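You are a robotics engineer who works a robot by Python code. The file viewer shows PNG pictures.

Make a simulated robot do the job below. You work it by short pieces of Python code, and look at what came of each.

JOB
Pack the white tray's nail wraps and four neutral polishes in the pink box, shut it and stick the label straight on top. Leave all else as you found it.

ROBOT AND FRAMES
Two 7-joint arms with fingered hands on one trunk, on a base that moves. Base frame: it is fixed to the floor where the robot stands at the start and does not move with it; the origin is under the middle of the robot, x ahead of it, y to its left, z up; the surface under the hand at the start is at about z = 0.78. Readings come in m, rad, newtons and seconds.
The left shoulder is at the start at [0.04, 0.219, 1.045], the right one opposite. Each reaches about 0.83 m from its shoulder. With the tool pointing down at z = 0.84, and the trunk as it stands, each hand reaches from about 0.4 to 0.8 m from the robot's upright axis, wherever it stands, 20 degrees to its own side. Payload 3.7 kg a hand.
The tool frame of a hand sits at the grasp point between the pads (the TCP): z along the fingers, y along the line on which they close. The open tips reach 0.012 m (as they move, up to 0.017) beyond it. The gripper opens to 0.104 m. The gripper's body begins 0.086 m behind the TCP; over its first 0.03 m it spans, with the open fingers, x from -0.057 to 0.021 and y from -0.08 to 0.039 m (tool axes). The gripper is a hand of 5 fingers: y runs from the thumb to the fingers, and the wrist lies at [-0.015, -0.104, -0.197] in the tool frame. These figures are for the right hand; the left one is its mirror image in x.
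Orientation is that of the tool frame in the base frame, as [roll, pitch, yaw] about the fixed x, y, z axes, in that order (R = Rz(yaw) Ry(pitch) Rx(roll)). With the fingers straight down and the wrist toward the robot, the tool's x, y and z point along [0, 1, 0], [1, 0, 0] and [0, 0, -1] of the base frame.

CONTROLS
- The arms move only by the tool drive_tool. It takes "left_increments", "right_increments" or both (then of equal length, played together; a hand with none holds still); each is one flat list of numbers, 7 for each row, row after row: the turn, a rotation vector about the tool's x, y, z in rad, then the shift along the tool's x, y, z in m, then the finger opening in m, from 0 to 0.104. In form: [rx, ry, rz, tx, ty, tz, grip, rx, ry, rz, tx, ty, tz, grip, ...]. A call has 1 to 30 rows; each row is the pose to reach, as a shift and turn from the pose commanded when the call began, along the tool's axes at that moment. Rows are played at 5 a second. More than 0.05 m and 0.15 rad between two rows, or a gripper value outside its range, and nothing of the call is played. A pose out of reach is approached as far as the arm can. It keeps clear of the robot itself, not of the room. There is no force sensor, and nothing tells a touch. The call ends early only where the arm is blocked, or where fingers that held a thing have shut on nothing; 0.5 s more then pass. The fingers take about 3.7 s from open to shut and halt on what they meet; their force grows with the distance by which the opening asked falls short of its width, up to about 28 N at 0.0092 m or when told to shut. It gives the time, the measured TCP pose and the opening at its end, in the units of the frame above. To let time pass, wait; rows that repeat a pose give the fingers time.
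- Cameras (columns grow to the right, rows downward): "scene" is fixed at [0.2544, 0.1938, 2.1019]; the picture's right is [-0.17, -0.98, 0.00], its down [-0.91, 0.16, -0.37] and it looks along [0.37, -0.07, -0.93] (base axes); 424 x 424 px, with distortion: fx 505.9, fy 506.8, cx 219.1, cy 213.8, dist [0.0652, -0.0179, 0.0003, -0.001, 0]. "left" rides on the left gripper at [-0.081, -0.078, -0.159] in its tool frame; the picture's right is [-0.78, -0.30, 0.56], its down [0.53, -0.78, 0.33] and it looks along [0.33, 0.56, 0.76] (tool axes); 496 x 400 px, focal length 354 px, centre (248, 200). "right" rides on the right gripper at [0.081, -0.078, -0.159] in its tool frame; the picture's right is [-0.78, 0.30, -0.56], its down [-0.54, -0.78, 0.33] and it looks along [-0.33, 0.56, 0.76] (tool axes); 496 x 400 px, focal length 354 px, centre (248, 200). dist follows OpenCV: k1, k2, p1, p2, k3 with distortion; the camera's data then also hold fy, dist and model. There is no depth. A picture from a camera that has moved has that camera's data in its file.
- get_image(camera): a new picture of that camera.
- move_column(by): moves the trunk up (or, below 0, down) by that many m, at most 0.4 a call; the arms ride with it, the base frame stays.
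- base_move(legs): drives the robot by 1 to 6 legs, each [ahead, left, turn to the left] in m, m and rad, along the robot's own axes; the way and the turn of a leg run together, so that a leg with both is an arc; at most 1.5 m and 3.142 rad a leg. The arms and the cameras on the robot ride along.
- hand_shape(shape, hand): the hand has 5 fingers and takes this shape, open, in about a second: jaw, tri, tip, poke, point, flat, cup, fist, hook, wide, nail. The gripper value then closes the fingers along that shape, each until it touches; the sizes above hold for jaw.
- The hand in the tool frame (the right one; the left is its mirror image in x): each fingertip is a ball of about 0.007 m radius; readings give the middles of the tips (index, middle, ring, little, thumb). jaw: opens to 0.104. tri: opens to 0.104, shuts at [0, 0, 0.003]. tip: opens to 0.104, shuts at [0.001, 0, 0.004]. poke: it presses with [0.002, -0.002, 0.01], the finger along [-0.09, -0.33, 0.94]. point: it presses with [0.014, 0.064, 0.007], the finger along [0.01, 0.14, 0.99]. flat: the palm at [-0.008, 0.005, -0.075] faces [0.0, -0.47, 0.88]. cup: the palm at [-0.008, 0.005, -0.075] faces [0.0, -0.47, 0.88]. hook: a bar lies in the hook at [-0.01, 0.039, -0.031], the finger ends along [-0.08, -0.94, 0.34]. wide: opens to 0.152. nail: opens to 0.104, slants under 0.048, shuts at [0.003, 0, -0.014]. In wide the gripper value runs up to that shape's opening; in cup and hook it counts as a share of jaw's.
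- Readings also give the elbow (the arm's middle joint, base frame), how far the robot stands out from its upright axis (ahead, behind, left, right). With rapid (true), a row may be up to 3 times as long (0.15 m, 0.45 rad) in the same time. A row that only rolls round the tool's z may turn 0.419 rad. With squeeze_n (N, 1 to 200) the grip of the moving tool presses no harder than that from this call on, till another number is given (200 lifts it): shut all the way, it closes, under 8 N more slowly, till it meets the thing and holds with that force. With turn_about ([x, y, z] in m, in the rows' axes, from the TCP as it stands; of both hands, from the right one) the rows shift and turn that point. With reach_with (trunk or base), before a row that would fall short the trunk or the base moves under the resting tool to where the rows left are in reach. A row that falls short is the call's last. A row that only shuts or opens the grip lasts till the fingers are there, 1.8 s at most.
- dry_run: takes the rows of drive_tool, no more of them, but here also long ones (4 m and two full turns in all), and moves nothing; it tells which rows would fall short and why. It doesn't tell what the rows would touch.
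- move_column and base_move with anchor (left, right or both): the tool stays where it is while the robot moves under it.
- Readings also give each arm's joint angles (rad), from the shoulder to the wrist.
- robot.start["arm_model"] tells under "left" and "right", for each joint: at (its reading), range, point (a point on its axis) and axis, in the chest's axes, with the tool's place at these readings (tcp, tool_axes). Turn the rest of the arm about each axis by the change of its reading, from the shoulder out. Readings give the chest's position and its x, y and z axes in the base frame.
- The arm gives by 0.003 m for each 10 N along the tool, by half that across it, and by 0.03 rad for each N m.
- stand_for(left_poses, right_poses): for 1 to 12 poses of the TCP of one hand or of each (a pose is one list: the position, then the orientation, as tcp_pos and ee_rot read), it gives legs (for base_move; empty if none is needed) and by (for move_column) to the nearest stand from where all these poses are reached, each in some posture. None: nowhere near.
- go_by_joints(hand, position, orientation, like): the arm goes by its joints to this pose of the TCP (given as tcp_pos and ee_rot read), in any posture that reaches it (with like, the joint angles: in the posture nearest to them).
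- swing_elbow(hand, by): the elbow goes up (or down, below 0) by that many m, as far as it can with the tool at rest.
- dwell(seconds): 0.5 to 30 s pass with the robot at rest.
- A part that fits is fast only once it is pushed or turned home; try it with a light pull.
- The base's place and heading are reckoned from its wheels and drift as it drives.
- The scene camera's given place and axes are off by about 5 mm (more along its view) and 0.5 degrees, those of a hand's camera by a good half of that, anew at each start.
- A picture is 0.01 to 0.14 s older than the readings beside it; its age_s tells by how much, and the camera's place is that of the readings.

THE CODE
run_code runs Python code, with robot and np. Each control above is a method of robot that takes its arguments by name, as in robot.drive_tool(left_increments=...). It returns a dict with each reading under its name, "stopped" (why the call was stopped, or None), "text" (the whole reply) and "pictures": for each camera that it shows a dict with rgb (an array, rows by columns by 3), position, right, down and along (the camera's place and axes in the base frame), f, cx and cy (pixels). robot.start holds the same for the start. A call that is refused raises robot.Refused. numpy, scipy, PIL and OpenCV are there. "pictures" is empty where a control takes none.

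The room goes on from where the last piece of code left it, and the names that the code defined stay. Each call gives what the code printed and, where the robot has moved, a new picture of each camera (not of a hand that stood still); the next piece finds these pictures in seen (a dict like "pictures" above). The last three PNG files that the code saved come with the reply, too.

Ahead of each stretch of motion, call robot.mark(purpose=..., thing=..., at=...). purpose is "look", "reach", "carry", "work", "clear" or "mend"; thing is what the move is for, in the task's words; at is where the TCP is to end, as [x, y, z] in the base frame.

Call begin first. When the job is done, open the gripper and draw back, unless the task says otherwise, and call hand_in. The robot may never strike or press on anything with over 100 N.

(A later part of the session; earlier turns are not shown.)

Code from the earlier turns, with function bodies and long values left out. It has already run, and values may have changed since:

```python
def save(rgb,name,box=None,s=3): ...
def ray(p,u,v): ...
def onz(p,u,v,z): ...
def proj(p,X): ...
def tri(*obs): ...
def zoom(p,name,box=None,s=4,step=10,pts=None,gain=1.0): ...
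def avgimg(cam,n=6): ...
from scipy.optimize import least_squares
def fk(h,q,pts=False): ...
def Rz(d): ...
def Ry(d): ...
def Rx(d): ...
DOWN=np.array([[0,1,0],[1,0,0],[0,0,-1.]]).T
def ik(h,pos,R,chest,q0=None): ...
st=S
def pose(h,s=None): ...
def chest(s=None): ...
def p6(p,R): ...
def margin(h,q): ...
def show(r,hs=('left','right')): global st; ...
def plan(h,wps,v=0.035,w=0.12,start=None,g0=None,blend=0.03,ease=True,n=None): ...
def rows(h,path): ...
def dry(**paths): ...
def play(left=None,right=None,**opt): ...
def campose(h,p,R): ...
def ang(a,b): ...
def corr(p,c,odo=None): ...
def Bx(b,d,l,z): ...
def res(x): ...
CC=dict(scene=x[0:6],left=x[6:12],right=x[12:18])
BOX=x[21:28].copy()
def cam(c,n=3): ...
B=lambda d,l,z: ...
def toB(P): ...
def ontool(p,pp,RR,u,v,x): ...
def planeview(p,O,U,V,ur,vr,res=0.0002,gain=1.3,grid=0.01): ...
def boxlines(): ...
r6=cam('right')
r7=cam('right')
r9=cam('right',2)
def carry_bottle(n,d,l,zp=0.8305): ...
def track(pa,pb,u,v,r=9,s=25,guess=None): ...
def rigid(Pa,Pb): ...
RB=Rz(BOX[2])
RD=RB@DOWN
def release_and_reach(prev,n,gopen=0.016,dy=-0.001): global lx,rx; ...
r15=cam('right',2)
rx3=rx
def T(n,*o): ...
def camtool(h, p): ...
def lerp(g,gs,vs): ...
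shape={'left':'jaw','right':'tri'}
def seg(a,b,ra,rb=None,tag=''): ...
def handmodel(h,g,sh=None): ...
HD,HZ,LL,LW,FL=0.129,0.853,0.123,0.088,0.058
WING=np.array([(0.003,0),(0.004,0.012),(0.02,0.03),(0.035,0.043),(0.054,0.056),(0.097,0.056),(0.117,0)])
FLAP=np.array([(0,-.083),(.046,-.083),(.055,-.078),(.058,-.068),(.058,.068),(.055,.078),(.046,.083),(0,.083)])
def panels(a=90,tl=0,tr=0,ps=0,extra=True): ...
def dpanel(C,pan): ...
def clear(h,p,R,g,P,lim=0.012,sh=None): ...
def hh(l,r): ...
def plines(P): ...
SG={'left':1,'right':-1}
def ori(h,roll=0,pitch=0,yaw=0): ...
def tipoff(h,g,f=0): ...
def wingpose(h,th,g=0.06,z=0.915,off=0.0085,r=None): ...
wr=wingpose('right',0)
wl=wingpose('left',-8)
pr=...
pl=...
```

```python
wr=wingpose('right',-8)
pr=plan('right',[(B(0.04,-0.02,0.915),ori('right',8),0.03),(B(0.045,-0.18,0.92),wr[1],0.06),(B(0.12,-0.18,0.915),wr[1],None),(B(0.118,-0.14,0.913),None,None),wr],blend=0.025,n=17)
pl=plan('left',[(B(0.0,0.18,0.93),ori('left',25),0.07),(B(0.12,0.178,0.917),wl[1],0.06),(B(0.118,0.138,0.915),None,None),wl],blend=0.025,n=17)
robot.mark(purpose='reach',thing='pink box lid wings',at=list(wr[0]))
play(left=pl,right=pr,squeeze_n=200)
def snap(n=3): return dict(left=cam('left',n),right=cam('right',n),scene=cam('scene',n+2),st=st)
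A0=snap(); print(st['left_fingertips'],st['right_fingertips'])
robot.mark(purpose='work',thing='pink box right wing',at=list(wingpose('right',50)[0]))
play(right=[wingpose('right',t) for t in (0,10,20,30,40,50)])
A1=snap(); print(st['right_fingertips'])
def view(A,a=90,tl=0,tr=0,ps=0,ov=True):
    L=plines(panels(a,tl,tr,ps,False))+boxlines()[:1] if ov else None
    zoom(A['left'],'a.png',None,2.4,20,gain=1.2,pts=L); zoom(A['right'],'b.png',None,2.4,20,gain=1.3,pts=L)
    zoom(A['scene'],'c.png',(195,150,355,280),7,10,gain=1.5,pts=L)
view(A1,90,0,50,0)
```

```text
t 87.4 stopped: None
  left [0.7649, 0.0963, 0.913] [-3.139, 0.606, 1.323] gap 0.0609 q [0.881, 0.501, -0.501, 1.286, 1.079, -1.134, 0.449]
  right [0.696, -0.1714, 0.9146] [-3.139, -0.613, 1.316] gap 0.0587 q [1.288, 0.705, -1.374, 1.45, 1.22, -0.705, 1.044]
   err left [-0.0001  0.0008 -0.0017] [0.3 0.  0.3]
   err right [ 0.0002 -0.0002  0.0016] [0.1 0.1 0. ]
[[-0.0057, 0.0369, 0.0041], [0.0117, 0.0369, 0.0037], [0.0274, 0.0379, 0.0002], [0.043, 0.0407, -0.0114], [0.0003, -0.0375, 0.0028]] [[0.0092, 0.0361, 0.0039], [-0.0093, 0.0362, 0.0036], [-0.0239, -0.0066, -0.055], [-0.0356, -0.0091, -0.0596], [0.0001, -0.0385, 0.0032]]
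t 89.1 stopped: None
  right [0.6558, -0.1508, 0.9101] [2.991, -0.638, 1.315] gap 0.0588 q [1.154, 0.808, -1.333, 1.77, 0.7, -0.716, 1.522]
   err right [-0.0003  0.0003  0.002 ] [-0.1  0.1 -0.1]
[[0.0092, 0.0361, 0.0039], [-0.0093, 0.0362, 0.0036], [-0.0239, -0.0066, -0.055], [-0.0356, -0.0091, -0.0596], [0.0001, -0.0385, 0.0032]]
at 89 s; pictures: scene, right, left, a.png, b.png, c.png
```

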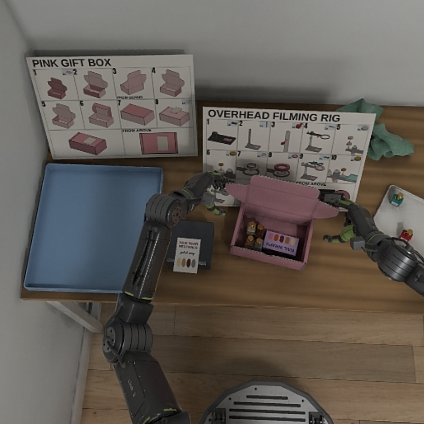

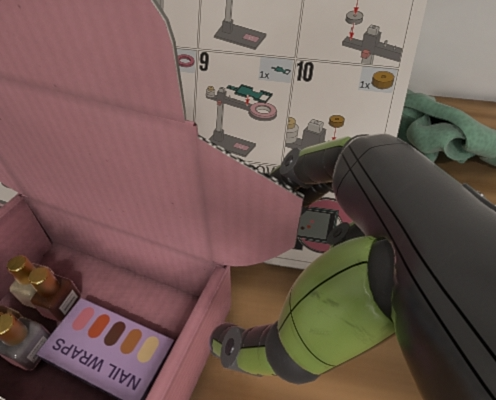

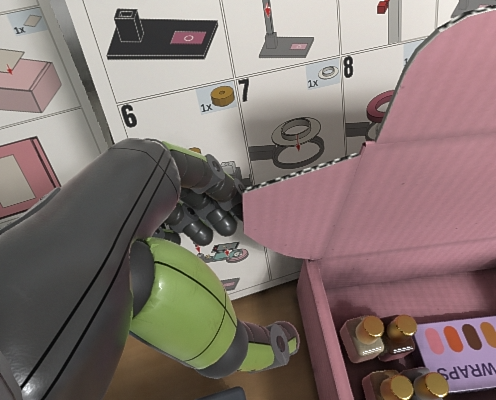

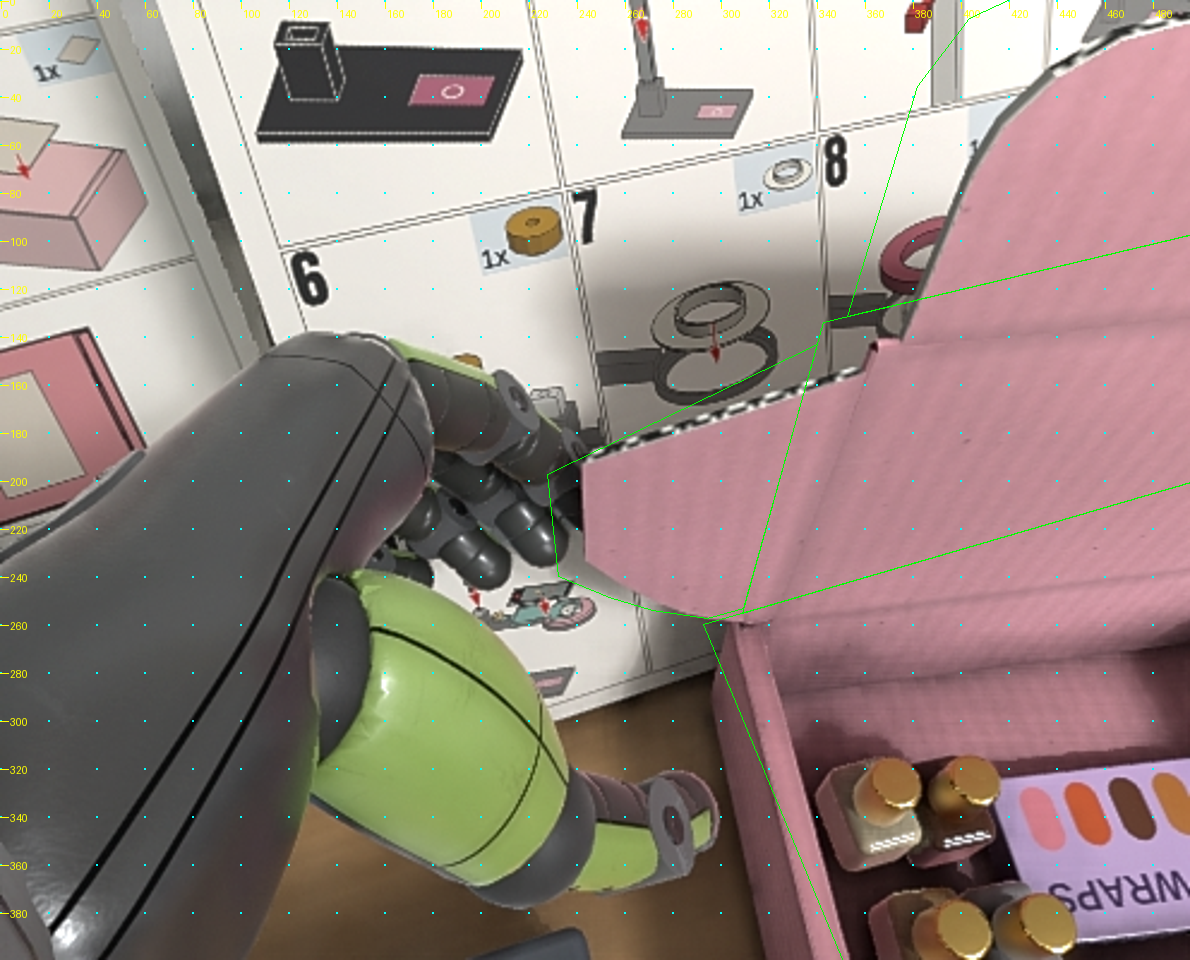

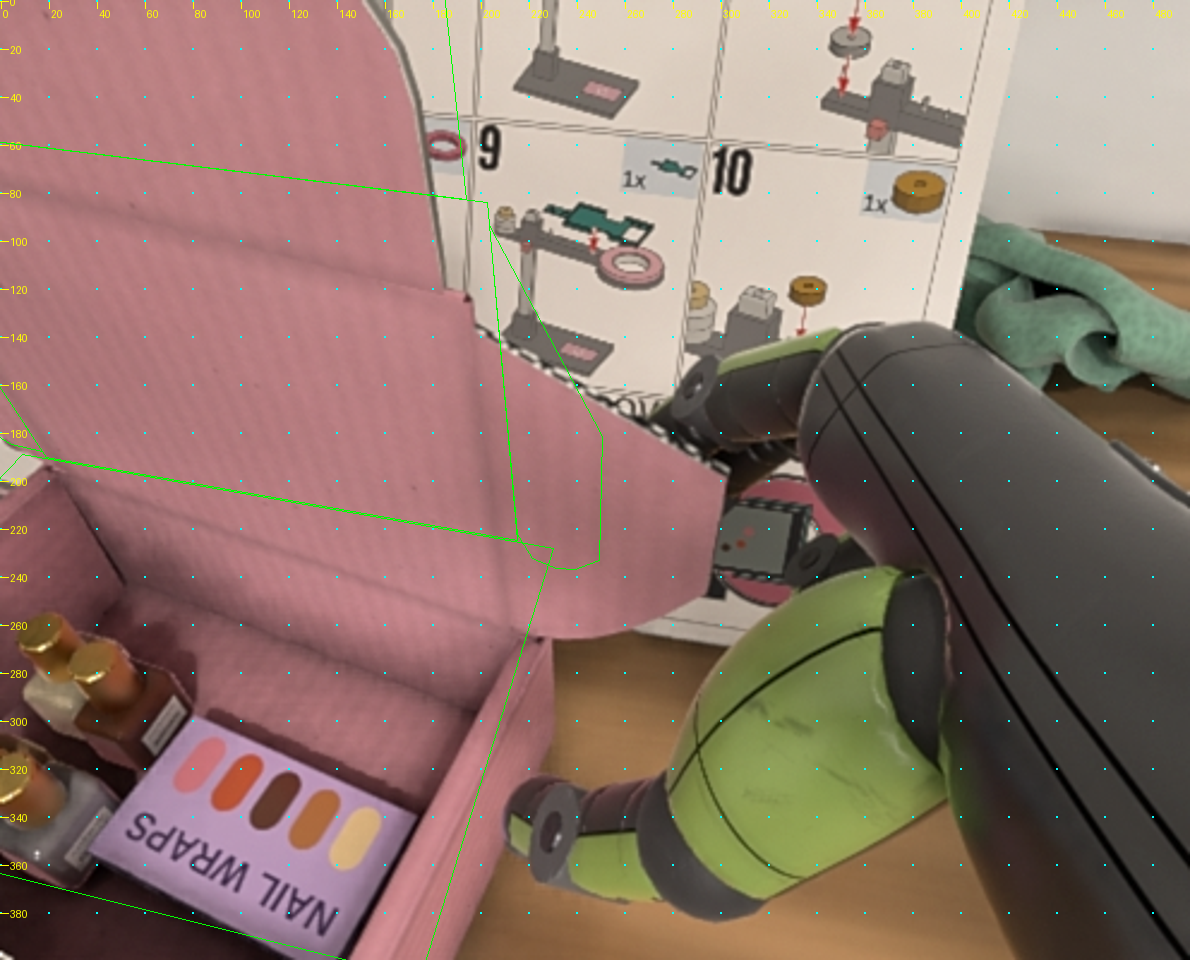

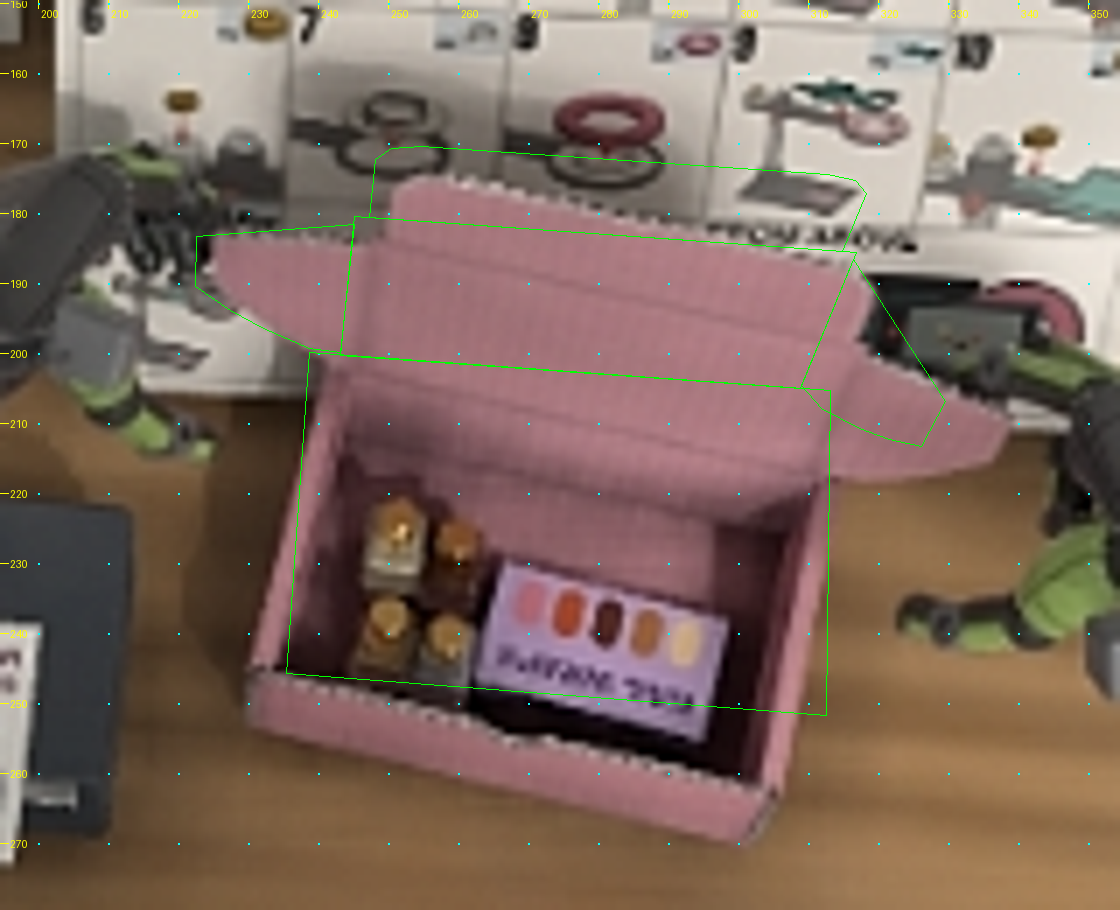

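```python
def keypts(a,tl,tr,ps):
    P=panels(a,tl,tr,ps,False); K={}
    pt=lambda k,u,v:P[k][0]+u*P[k][1]+v*P[k][2]
    for k,s in (('wl','L'),('wr','R')):
        K['wtop'+s]=pt(k,.097,.056); K['wlow'+s]=pt(k,.054,.056); K['wroot'+s]=pt(k,.117,0.002)
    for s,g in (('L',1),('R',-1)):
        K['lid'+s]=pt('lid',LL+.001,g*LW); K['hinge'+s]=pt('lid',0,g*LW)
        K['ftop'+s]=pt('flap',.058,g*.066); K['fside'+s]=pt('flap',.041,g*.083); K['fcor'+s]=pt('flap',.053,g*.078)
        K['Fb'+s]=np.array([0,g*.1,.782]); K['Ft'+s]=np.array([0,g*.1,.851]); K['Bt'+s]=np.array([.13,g*.1,.852]); K['Bb'+s]=np.array([.13,g*.1,.782])
        K['iB'+s]=np.array([.1275,g*.09,.786]); K['notch'+s]=np.array([.003,g*.0125,.853]); K['Fi'+s]=np.array([.0045,g*.097,.8525])
    return K
STATE=np.array([90,0,0,0.])
def fitbox(A,obs,set_=True,fix=(),init=None):
    global RB,RD,STATE
    x0=np.r_[BOX[:3],STATE if init is None else init]
    def f(x):
        K=keypts(*x[3:]); out=[(x-x0)*np.array([5,5,.01,.003,.003,.003,.003])]
        for i in fix: out.append([(x[i]-x0[i])*(1e4 if i<2 else 50)])
        for c,k,u,v in obs:
            c={'s':'scene','l':'left','r':'right'}[c]
            if '-' in k:
                a,b=[proj(A[c],Bx(x,*K[j]))[0] for j in k.split('-')]; t=(b-a)/np.linalg.norm(b-a); e=np.array([t[0]*(v-a[1])-t[1]*(u-a[0])])
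            else: e=proj(A[c],Bx(x,*K[k]))[0]-[u,v]
            out.append(e/(0.8 if c=='scene' else 2))
        return np.concatenate(out)
    s=least_squares(f,x0,x_scale=[.01,.01,3,5,5,5,5],loss='soft_l1'); print('fit',s.x,'res',s.fun[7+len(fix):].round(1))
    if set_: BOX[:3]=s.x[:3]; STATE=s.x[3:]; RB=Rz(BOX[2]); RD=RB@DOWN
    return s.x
BOX1=BOX.copy()
fitbox(A1,[('l','wtopL',242,191.5),('l','wlowL',244,234),('l','lidL',364,141.5),('l','hingeL',317,259),('l','iBL',325,287),
 ('r','wtopR',302.5,195),('r','wlowR',295.5,246),('r','lidR',195.5,122),('r','hingeR',214,263),('r','iBL',52,243),('r','hingeL',27,196),
 ('s','FbL',229.5,253),('s','FbR',301,270),('s','FtR',305.7,263),('s','FtL',229.5,245)])
view(A1,*STATE)
```

```text
fit [  0.616    0.0084 -24.5144  88.7615   3.3142   0.9013   0.    ] res [ 1.2  0.   0.9 -0.4  1.  -2.   2.4 -1.5 -8.3  2.2 -1.9 -0.2 -2.6 -0.8
 -1.9 -0.  -1.5 -0.8  0.5 -0.8 -0.7 -0.7  0.5  0.1  1.3  1.3  0.4  1.1
  1.   0.1]
at 89 s; pictures: a.png, b.png, c.png
```

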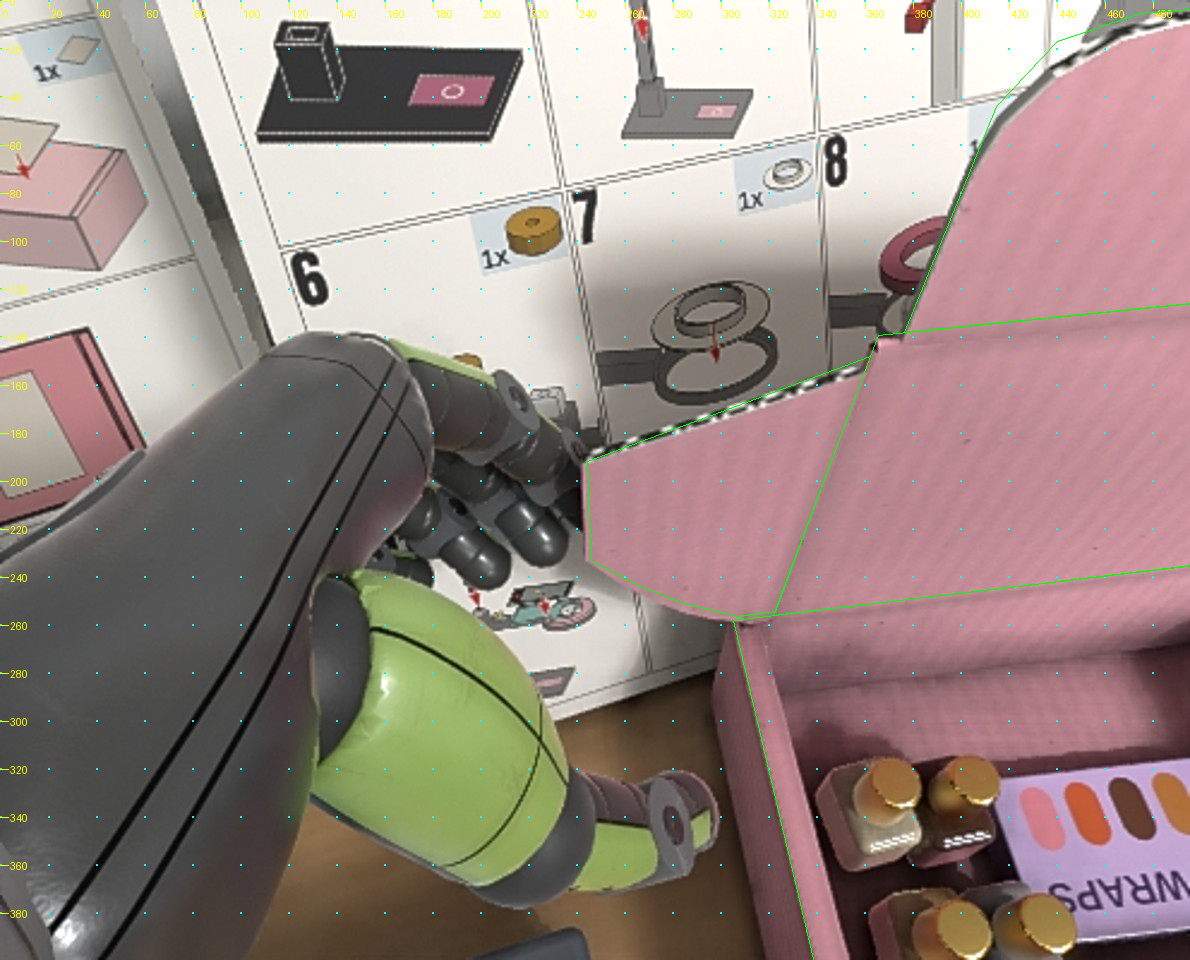

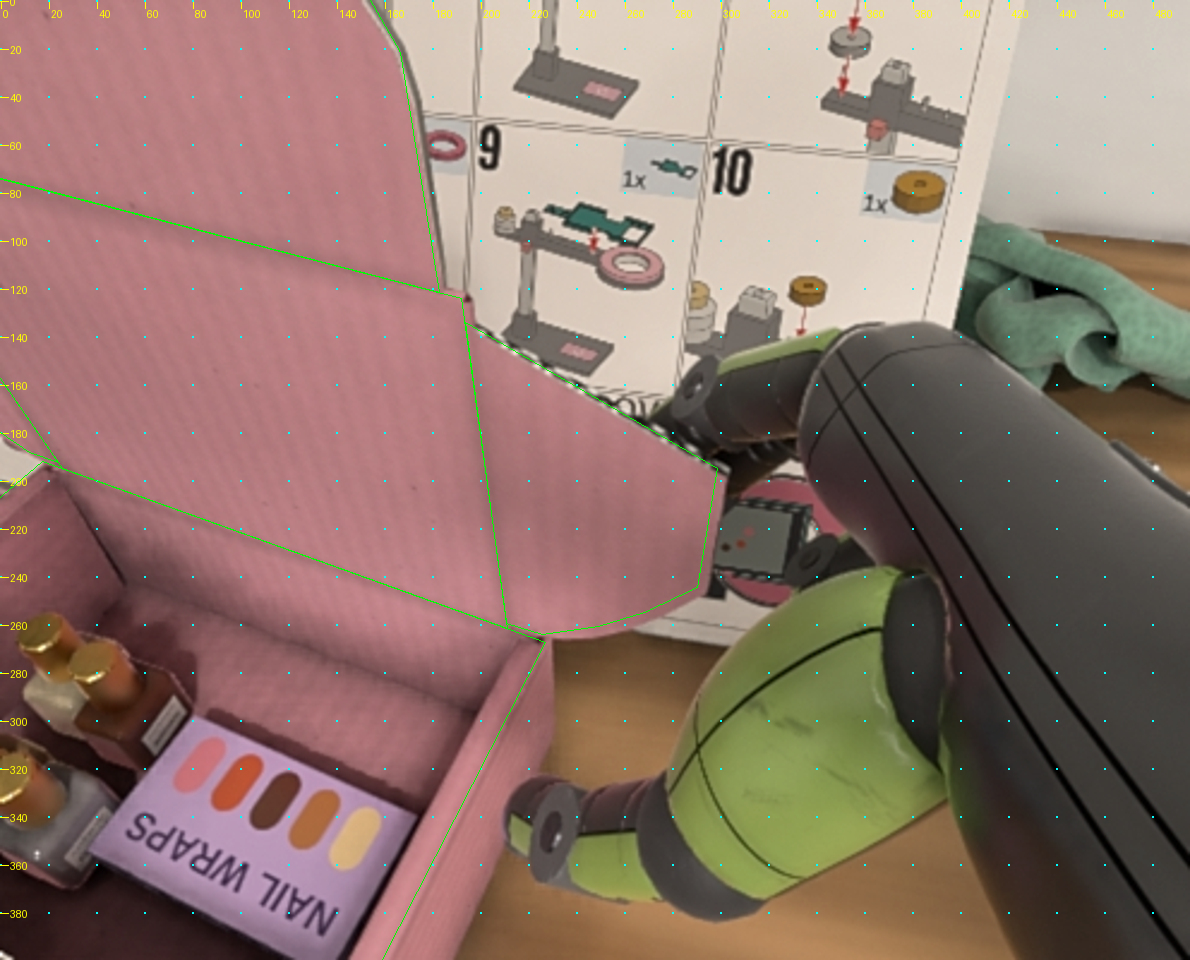

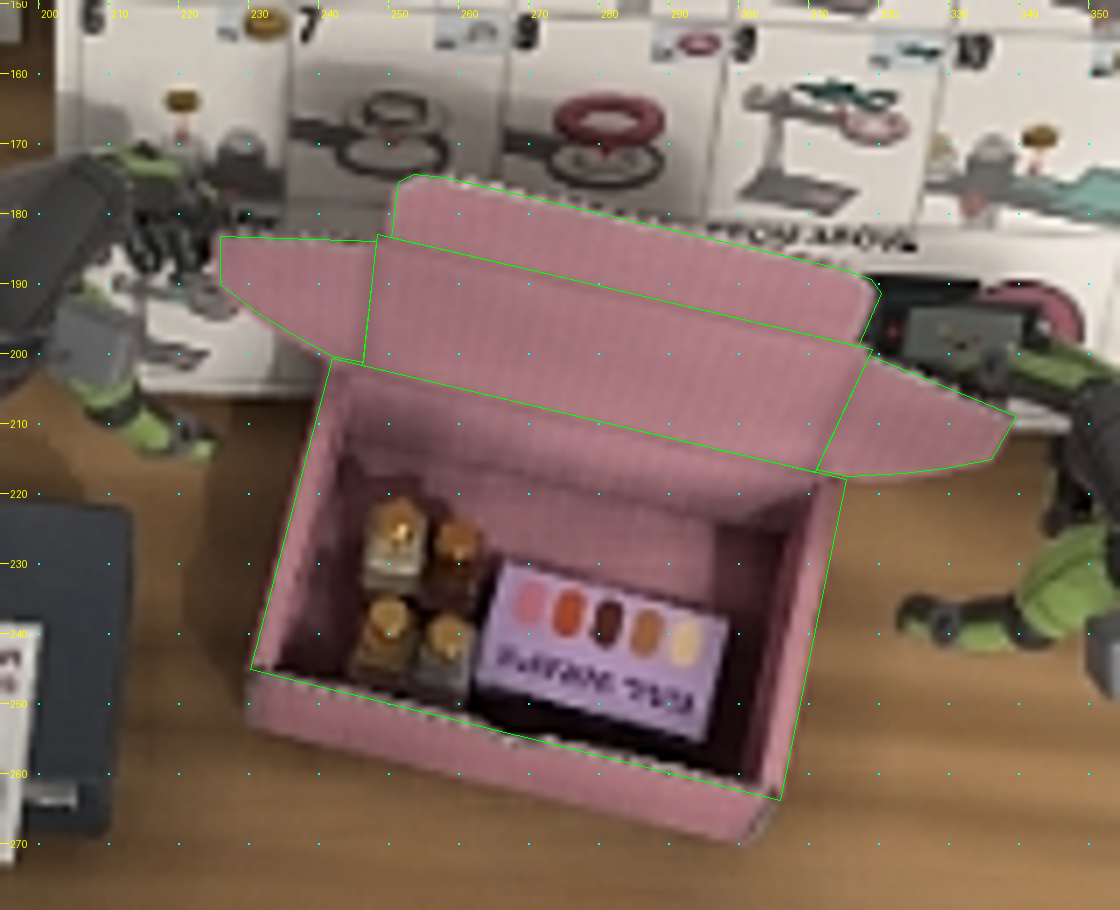

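```python
def setbox(b):
    global RB,RD
    BOX[:3]=b[:3]; RB=Rz(BOX[2]); RD=RB@DOWN
BOX2=BOX.copy(); BOXT=np.array([0.613,-0.006,-12.5])
def worldpanels(P):
    # sheet and table are fixed in the room: they were measured in the BOX1 frame
    Q=RB.T@Rz(BOX1[2])
    for k in ('sheet','table'):
        if k in P:
            O,U,V,poly=P[k]; P[k]=(toB(Bx(BOX1,*O)),Q@U,Q@V,poly)
    return P
_pan=panels
def panels(a=90,tl=0,tr=0,ps=0,extra=True): return worldpanels(_pan(a,tl,tr,ps,extra))
def wingframe(h,th,a=89):
    O,U,V,_=_pan(a,th,th,0,False)['wl' if h=='left' else 'wr']; N=np.cross(U,V)*(-SG[h]); return O,U,V,N
def pinchpose(h,th,g=0.0,rho=58,yaw=None,r=0.035,s=0.076,gap=0.0,a=89):
    O,U,V,N=wingframe(h,th,a); R=ori(h,rho,0,-(th if yaw is None else yaw))
    ty=tipoff(h,g)[1]
    return B(*(O+s*U+r*V+N*gap))-R@np.array([0,max(ty-0.0085,0),0.003]),R,g
print(wingframe('left',0)[3],wingframe('right',0)[3])
ap={h:plan(h,[pinchpose(h,0,0.04,48,r=0.04,gap=0.003),pinchpose(h,0,0.014,gap=0.003)],n=7,blend=0) for h in SG}
for a,b in zip(ap['left'],ap['right']): print(clear('left',*a,panels(89),0.006),'|',clear('right',*b,panels(89),0.006))
tw={h:[] for h in SG}; q={h:st[h+'_joint angles'] for h in SG}
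for th in np.linspace(0,66,13):
    f=min(1,th/55); setbox(BOX2[:3]*(1-f)+BOXT*f); o=[]
    for h in SG:
        w=pinchpose(h,th); tw[h].append(w); q[h],e=ik(h,w[0],w[1],chest(),q[h]); o+=[round(e,3),margin(h,q[h]),clear(h,*w,panels(89,th,th),0.005),(chest()[0]+chest()[1]@fk(h,q[h],True)[2][3]).round(2)]
    print(round(th),hh(tw['left'][-1],tw['right'][-1]),*o)
setbox(BOX2)
dry(left=ap['left']+tw['left'],right=ap['right']+tw['right'])
```

```text
[ 0.9998 -0.      0.0175] [ 0.9998 -0.      0.0175]
wl/f0t:1.9 wl/f1t:2 | wr/f0t:2.8 wr/f1t:4.6
wl/f1t:1.1 wl/f0t:2.5 | wr/f0t:3 wr/f1t:3.9
wl/f1t:2.3 wl/f0t:2.9 wl/f2t:4.6 | wr/f0t:3.1 wr/f1t:3.1
wl/f1t:3 wl/f0t:3.2 wl/f2t:3.3 | wr/f1t:3.1 wr/f0t:3.3
wl/f2t:2.9 wl/f1t:3.1 wl/f0t:3.3 | wr/f1t:3.1 wr/f0t:3.3
wl/f2t:2.9 wl/f1t:3.1 wl/f0t:3.3 | wr/f1t:3.1 wr/f0t:3.4
wl/f2t:2.6 wl/f1t:2.8 wl/f0t:3.1 | wr/f1t:2.9 wr/f0t:3.1
0 (222, 'f0t', 'f0t') 0.0 (0.66, 3) wl/f2t:-1.9 wl/f1t:-1.7 wl/f0t:-1.4 wl/tht:-1 [0.47 0.31 1.  ] 0.0 (0.89, 3) wr/f1t:-1.6 wr/f0t:-1.4 wr/tht:-1 [ 0.25 -0.41  1.04]
6 (223, 'f0t', 'f0t') 0.0 (0.75, 1) wl/f2t:-1.9 wl/f1t:-1.7 wl/f0t:-1.4 wl/tht:-1 [0.45 0.32 0.97] 0.0 (0.84, 3) wr/f1t:-1.6 wr/f0t:-1.4 wr/tht:-1 [ 0.25 -0.41  1.03]
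11 (224, 'f0t', 'f0t') 0.0 (0.78, 1) wl/f2t:-1.9 wl/f1t:-1.7 wl/f0t:-1.4 wl/tht:-1 [0.43 0.34 0.95] 0.0 (0.79, 3) wr/f1t:-1.6 wr/f0t:-1.4 wr/tht:-1 [ 0.25 -0.4   1.01]
16 (224, 'tht', 'tht') 0.0 (0.79, 1) wl/f2t:-1.9 wl/f1t:-1.7 wl/f0t:-1.4 wl/tht:-1 [0.41 0.34 0.93] 0.0 (0.75, 3) wr/f1t:-1.6 wr/f0t:-1.4 wr/tht:-1 [ 0.25 -0.39  1.  ]
22 (220, 'tht', 'tht') 0.0 (0.78, 1) wl/f2t:-1.9 wl/f1t:-1.7 wl/f0t:-1.4 wl/tht:-1 [0.4  0.35 0.92] 0.0 (0.72, 3) wr/f1t:-1.6 wr/f0t:-1.4 wr/tht:-1 [ 0.25 -0.38  0.99]
28 (216, 'tht', 'tht') 0.0 (0.74, 1) wl/f2t:-1.8 wl/f1t:-1.7 wl/f0t:-1.4 wl/tht:-1 [0.38 0.34 0.9 ] 0.0 (0.69, 3) wr/f1t:-1.6 wr/f0t:-1.4 wr/tht:-1 [ 0.25 -0.37  0.98]
33 (211, 'tht', 'tht') 0.0 (0.69, 1) wl/f2t:-1.8 wl/f1t:-1.6 wl/f0t:-1.4 wl/tht:-1 [0.36 0.32 0.89] 0.0 (0.68, 3) wr/f1t:-1.6 wr/f0t:-1.4 wr/tht:-1 [ 0.26 -0.36  0.97]
38 (206, 'tht', 'tht') 0.0 (0.61, 1) wl/f2t:-1.8 wl/f1t:-1.6 wl/f0t:-1.4 wl/tht:-1 [0.35 0.31 0.87] 0.0 (0.67, 3) wr/f1t:-1.6 wr/f0t:-1.4 wr/tht:-1 [ 0.27 -0.35  0.96]
44 (200, 'tht', 'tht') 0.0 (0.54, 1) wl/f2t:-1.8 wl/f1t:-1.6 wl/f0t:-1.4 wl/tht:-1 [0.34 0.28 0.87] 0.0 (0.67, 3) wr/f1t:-1.6 wr/f0t:-1.4 wr/tht:-1 [ 0.27 -0.34  0.96]
50 (179, 'cam', 'cam') 0.0 (0.46, 1) wl/f2t:-1.8 wl/f1t:-1.6 wl/f0t:-1.4 wl/tht:-1 [0.33 0.26 0.86] 0.0 (0.68, 3) wr/f1t:-1.6 wr/f0t:-1.4 wr/tht:-1 [ 0.28 -0.33  0.95]
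55 (147, 'cam', 'cam') 0.0 (0.38, 1) wl/f2t:-1.7 wl/f1t:-1.6 wl/f0t:-1.5 wl/tht:-1 [0.31 0.24 0.86] 0.0 (0.62, 5) wr/f1t:-1.6 wr/f0t:-1.4 wr/tht:-1 [ 0.29 -0.31  0.95]
60 (114, 'wrist', 'wrist') 0.0 (0.31, 1) wl/f2t:-1.7 wl/f1t:-1.6 wl/f0t:-1.5 wl/tht:-1 [0.31 0.22 0.86] 0.0 (0.51, 5) wr/f1t:-1.6 wr/f0t:-1.4 wr/tht:-1 [ 0.3  -0.29  0.94]
66 (69, 'wrist', 'wrist') 0.0 (0.25, 1) wl/f2t:-1.7 wl/f1t:-1.6 wl/f0t:-1.5 wl/tht:-1 [0.3  0.2  0.86] 0.0 (0.41, 5) wr/f1t:-1.6 wr/f0t:-1.5 wr/tht:-1 [ 0.31 -0.27  0.94]
every row is in reach
left fingertips at the last pose, as now bent (base frame): [[0.753, 0.101, 0.933], [0.746, 0.107, 0.918], [0.737, 0.115, 0.907], [0.723, 0.127, 0.9], [0.705, 0.044, 0.928]]
right fingertips at the last pose, as now bent (base frame): [[0.697, -0.161, 0.937], [0.688, -0.163, 0.923], [0.622, -0.132, 0.939], [0.611, -0.132, 0.933], [0.677, -0.089, 0.93]]
at 89 s; pictures: scene
```

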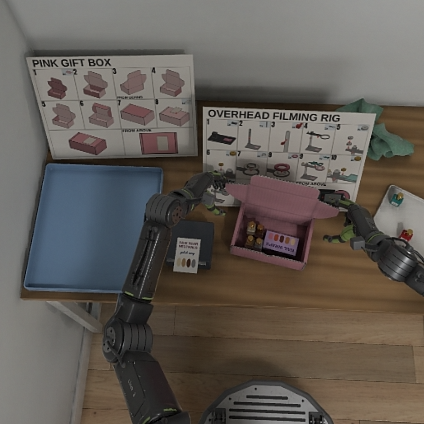

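```python
robot.mark(purpose='reach',thing='pink box lid wings',at=list(tw['right'][0][0]))
play(left=ap['left']+[(*tw['left'][0][:2],0.01),tw['left'][0]],right=ap['right']+[(*tw['right'][0][:2],0.01),tw['right'][0]],squeeze_n=200)
print(st['left_fingertips'],st['right_fingertips'])
A2=snap(2)
robot.mark(purpose='work',thing='pink box lid wings',at=list(tw['right'][-1][0]))
play(left=tw['left'][1:8],right=tw['right'][1:8])
print(st['left_fingertips'],st['right_fingertips'])
A3=snap(3)
f=38.5/55; setbox(BOX2[:3]*(1-f)+BOXT*f)
view(A3,89,38.5,38.5,0)
```

```text
t 92.6 stopped: None
  left [0.7846, 0.0712, 0.9311] [-3.141, 1.011, 1.143] gap 0.0039 q [1.026, 0.332, -0.325, 0.714, 1.497, -1.216, -0.037]
  right [0.6795, -0.1595, 0.9321] [3.133, -1.008, 1.15] gap 0.0001 q [1.07, 0.819, -1.241, 1.637, 0.916, -0.433, 1.552]
   err left [0.0004 0.0015 0.0005] [ 0.1 -0.  -0. ]
   err right [-0.0006 -0.0007  0.0015] [-0.3 -0.1 -0. ]
[[-0.013, 0.0062, 0.0029], [0.0099, 0.0078, 0.0031], [0.0269, 0.0082, -0.0001], [0.0422, 0.0066, -0.0124], [-0.0021, -0.0057, 0.0008]] [[0.0094, 0.005, 0.0036], [-0.0089, 0.0052, 0.0032], [-0.0254, -0.0063, -0.0628], [-0.0359, -0.0077, -0.068], [0.0002, -0.0056, 0.0017]]
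t 94.5 stopped: None
  left [0.7453, 0.0856, 0.9309] [3.129, 1.016, 1.957] gap 0.004 q [0.478, 0.375, -0.297, 1.777, 0.356, -0.972, 1.386]
  right [0.68, -0.1466, 0.9328] [3.137, -1.006, 0.614] gap 0.0001 q [0.805, 0.576, -0.97, 1.857, 0.072, -1.133, 2.217]
   err left [-0.0014  0.0034  0.0007] [-0.1 -0.4  0.3]
   err right [-0.0015 -0.0032  0.0026] [-0.3  0.2 -0.4]
[[-0.0073, 0.0073, 0.0035], [0.0112, 0.0079, 0.003], [0.0274, 0.0093, 0.0003], [0.0422, 0.0066, -0.0124], [0.0001, -0.0045, -0.0002]] [[0.0095, 0.0047, 0.0036], [-0.0086, 0.0085, 0.0046], [-0.0244, -0.0057, -0.0655], [-0.0368, -0.0046, -0.0702], [-0.0008, -0.0045, 0.0018]]
at 95 s; pictures: scene, right, left, a.png, b.png, c.png
```

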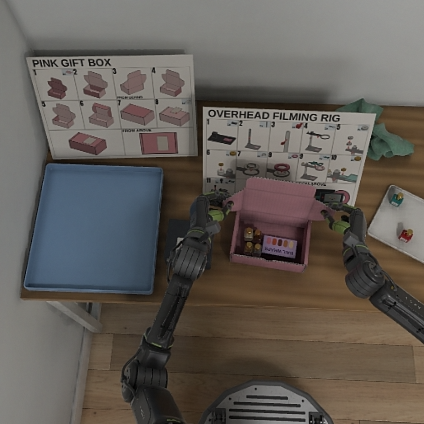

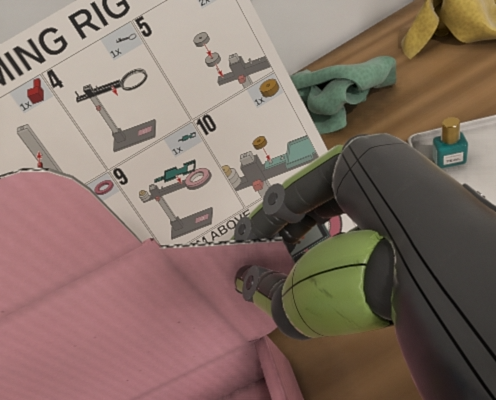

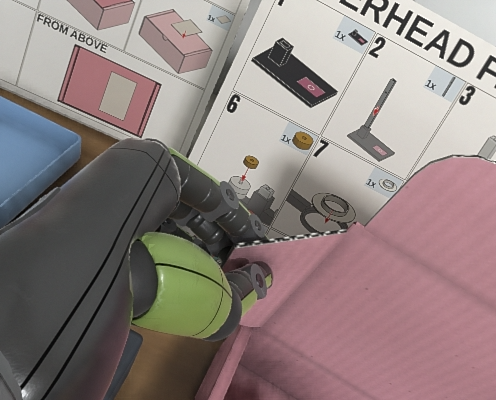

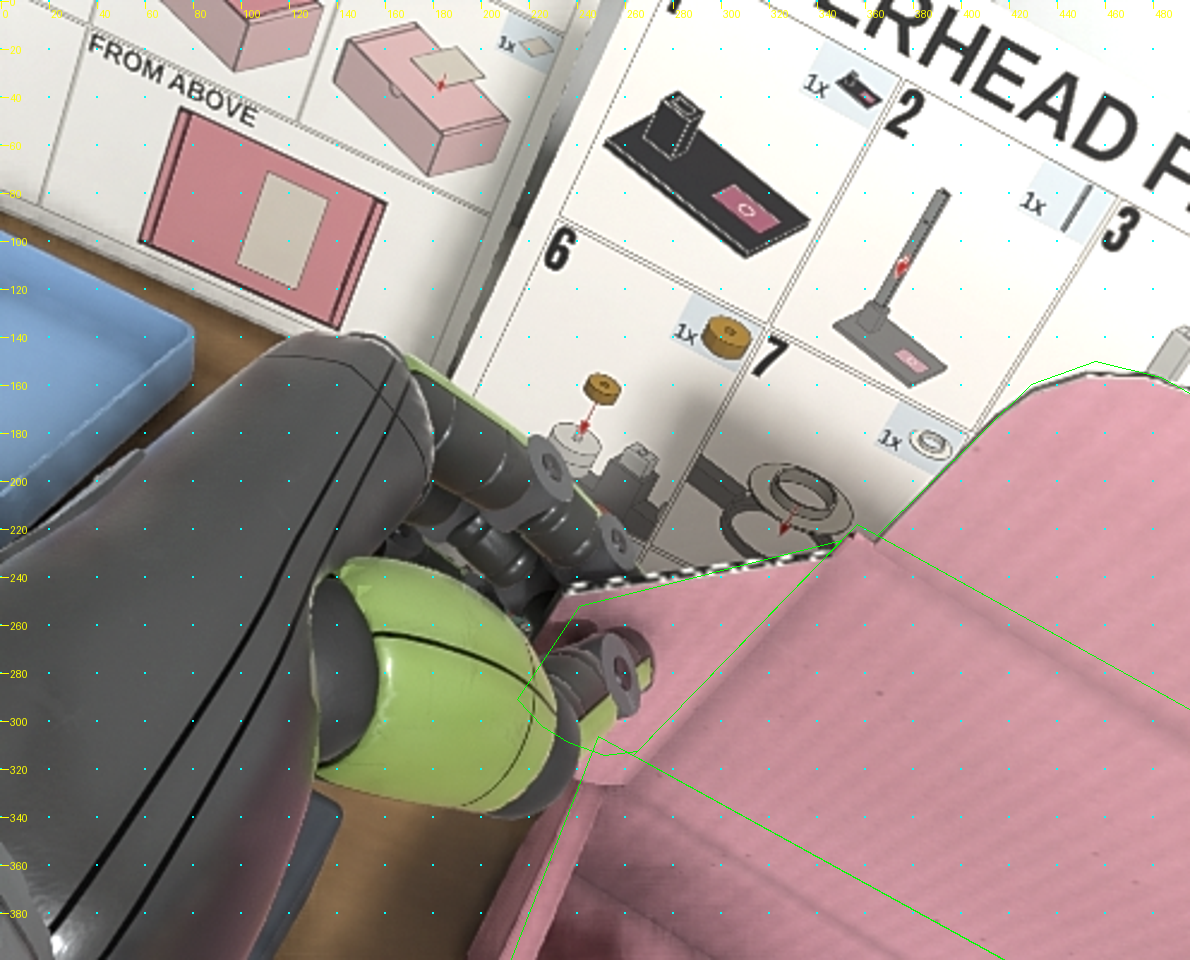

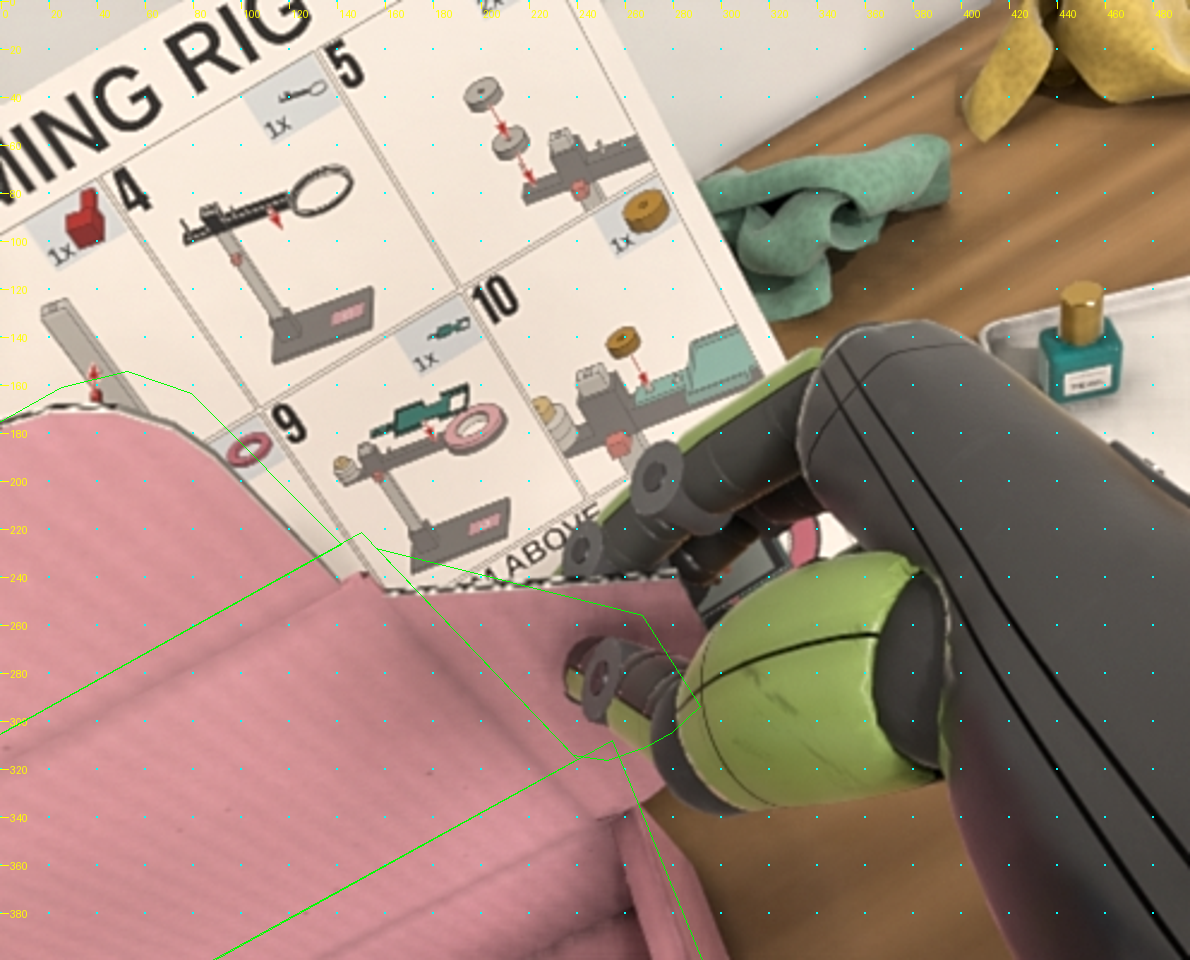

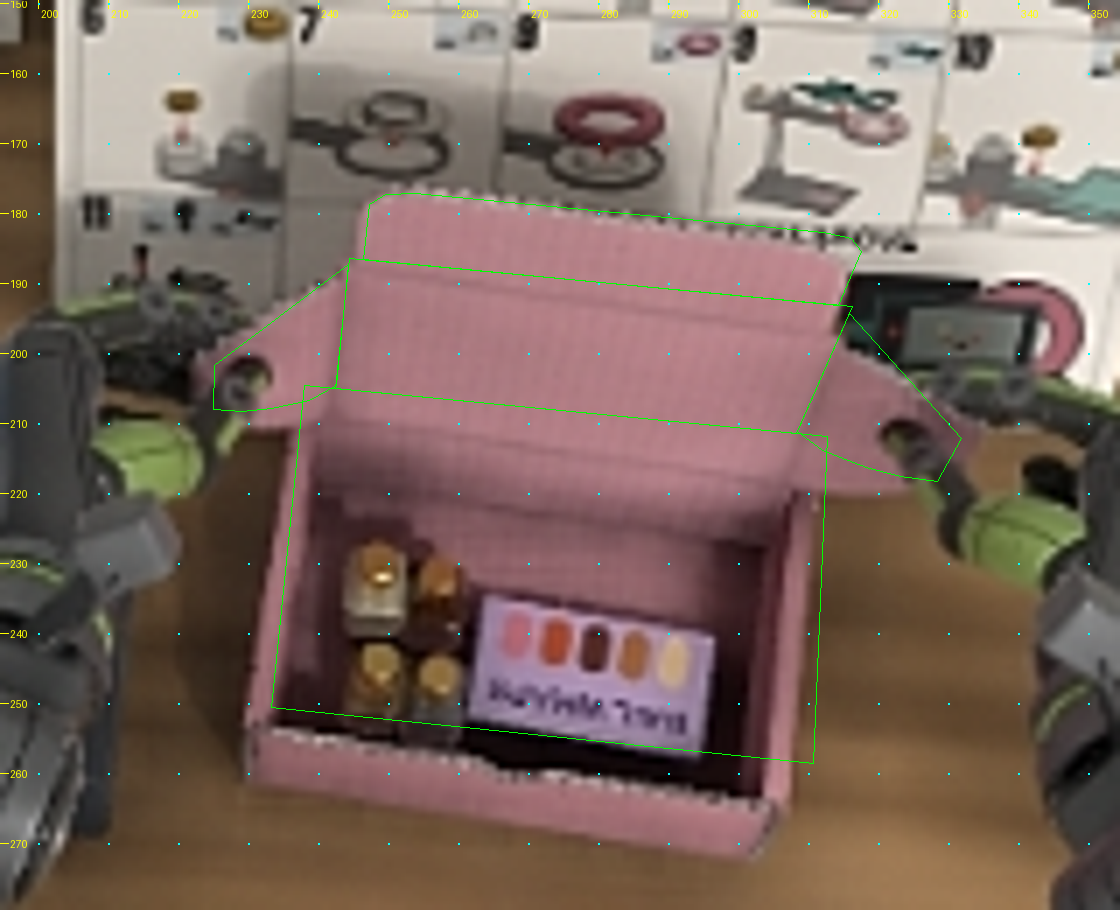

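```python
def fitbox(A,obs,set_=True,fix=(),init=None,tilt=False):
    global RB,RD,STATE
    x0=np.r_[BOX[:3],STATE if init is None else init,0,0]
    piv=np.array([.13,0,.782])
    def f(x):
        K=keypts(*x[3:7]); K={k:Ry(x[7])@(v-piv)+piv+[0,0,x[8]] for k,v in K.items()}
        out=[(x-x0)*np.array([5,5,.01,.003,.003,.003,.003,.01 if tilt else 100,100 if tilt else 1e5])]
        for i in fix: out.append([(x[i]-x0[i])*(1e4 if i<2 else 50)])
        for c,k,u,v in obs:
            c={'s':'scene','l':'left','r':'right'}[c]
            if '-' in k:
                a,b=[proj(A[c],Bx(x,*K[j]))[0] for j in k.split('-')]; t=(b-a)/np.linalg.norm(b-a); e=np.array([t[0]*(v-a[1])-t[1]*(u-a[0])])
            else: e=proj(A[c],Bx(x,*K[k]))[0]-[u,v]
            out.append(e/(0.8 if c=='scene' else 2))
        return np.concatenate(out)
    s=least_squares(f,x0,x_scale=[.01,.01,3,5,5,5,5,3,.003],loss='soft_l1'); print('fit',s.x,'res',s.fun[9+len(fix):].round(1))
    if set_: BOX[:3]=s.x[:3]; STATE=s.x[3:7]; RB=Rz(BOX[2]); RD=RB@DOWN
    return s.x
x3=fitbox(A3,[('l','wtopL',235,246.5),('l','lidL',354,222.5),('l','hingeL',260,327),
 ('r','wtopR',282,239),('r','lidR',152,238),('r','hingeR',248,342),('r','BtR',266,336),
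 ('s','FbL',229.5,261),('s','FbR',302.5,272),('s','FtR',307,264.5),('s','FtL',229.5,253),('s','wtopR',334.5,211),('s','wtopL',222.5,200)],set_=False,tilt=True)
for h in SG: print(h,(pose(h)[0]-np.r_[x3[:2],0])@Rz(x3[2]))
```

```text
fit [  0.6014   0.0109 -19.5551  91.5528  35.1493  12.6602  -0.       0.9793
  -0.0022] res [ 0.  -0.7  0.2 -0.6 -1.  -0.8 -0.8  0.5  0.9  0.9  0.4 -0.4 -1.1 -1.4
 -0.2  0.4  0.5  1.7  0.   1.6  0.4  0.3  1.5 -0.4  1.3  1. ]
left [0.1106 0.1186 0.9309]
right [ 0.1268 -0.1221  0.9328]
at 95 s; pictures: none, as the robot has not moved
```

```python
BOXa=BOX[:3].copy(); BOXT=np.array([0.608,-0.002,-13.0])
tw={h:[] for h in SG}
for i in range(1,11):
    f=i/10; setbox(BOXa*(1-f)+BOXT*f)
    thl=np.interp(f,[0,.5,1],[38.5,43,72]); thr=np.interp(f,[0,.2,.5,1],[38.5,35,42,72])
    yl=np.interp(f,[0,.5,1],[38.5,43,60]); yr=np.interp(f,[0,.5,1],[38.5,66,68])
    tw['left'].append(pinchpose('left',thl,yaw=yl)); tw['right'].append(pinchpose('right',thr,yaw=yr))
    print(hh(tw['left'][-1],tw['right'][-1]),clear('right',*tw['right'][-1],panels(89,thl,thr),0.003))
dry(**tw)
play(**tw)
print(st['left_fingertips'],st['right_fingertips'])
A4=snap(3); view(A4,89,72,72,0)
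```

```text
(205, 'tht', 'tht') wr/f1t:-2.2 wr/tht:-1.1 wr/f0t:-0.7
(205, 'tht', 'tht') wr/f1t:-2.8 wr/tht:-1.3 wr/f0t:-0.2
(194, 'cam', 'cam') wr/f1t:-3.1 wr/tht:-1.4 wr/f0t:-0
(178, 'cam', 'cam') wr/f1t:-3.5 wr/tht:-1.5 wr/f0t:0.1
(161, 'cam', 'cam') wr/f1t:-3.8 wr/tht:-1.7 wr/f0t:0.3
(147, 'cam', 'cam') wr/f1t:-3.2 wr/tht:-1.4 wr/f0t:-0
(132, 'cam', 'cam') wr/f1t:-2.6 wr/tht:-1.2 wr/f0t:-0.4
(117, 'wrist', 'wrist') wr/f1t:-2.1 wr/tht:-1.1 wr/f0t:-0.8
(97, 'wrist', 'wrist') wr/f1t:-1.7 wr/f0t:-1.3 wr/tht:-1
(76, 'wrist', 'wrist') wr/f0t:-1.9 wr/f1t:-1.3 wr/tht:-1
every row is in reach
left fingertips at the last pose, as now bent (base frame): [[0.729, 0.077, 0.934], [0.723, 0.084, 0.919], [0.715, 0.092, 0.906], [0.7, 0.103, 0.9], [0.717, 0.073, 0.93]]
right fingertips at the last pose, as now bent (base frame): [[0.685, -0.123, 0.938], [0.676, -0.128, 0.921], [0.607, -0.126, 0.944], [0.597, -0.127, 0.937], [0.676, -0.115, 0.929]]
t 97.0 stopped: None
  left [0.7195, 0.0767, 0.9313] [3.141, 1.016, 2.396] gap 0.004 q [0.414, 0.171, -0.419, 1.918, -0.319, -1.288, 1.827]
  right [0.6744, -0.1217, 0.9317] [-3.141, -1.013, 0.154] gap 0.0001 q [0.806, 0.255, -1.033, 1.759, -0.291, -1.677, 2.447]
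   err left [-0.0008  0.0019  0.0013] [-0.1 -0.2  0.3]
   err right [-0.0008 -0.0018  0.0017] [ 0.  -0.  -0.1]
[[-0.0057, 0.0078, 0.0025], [0.0106, 0.0062, 0.0026], [0.027, 0.0074, 0.0003], [0.0422, 0.0066, -0.0124], [-0.0015, -0.0047, 0.0015]] [[0.0083, 0.0053, 0.0038], [-0.0091, 0.0063, 0.0043], [-0.0244, -0.0057, -0.0655], [-0.0368, -0.0046, -0.0702], [-0.0002, -0.0058, 0.0019]]
at 97 s; pictures: scene, right, left, a.png, b.png, c.png
```

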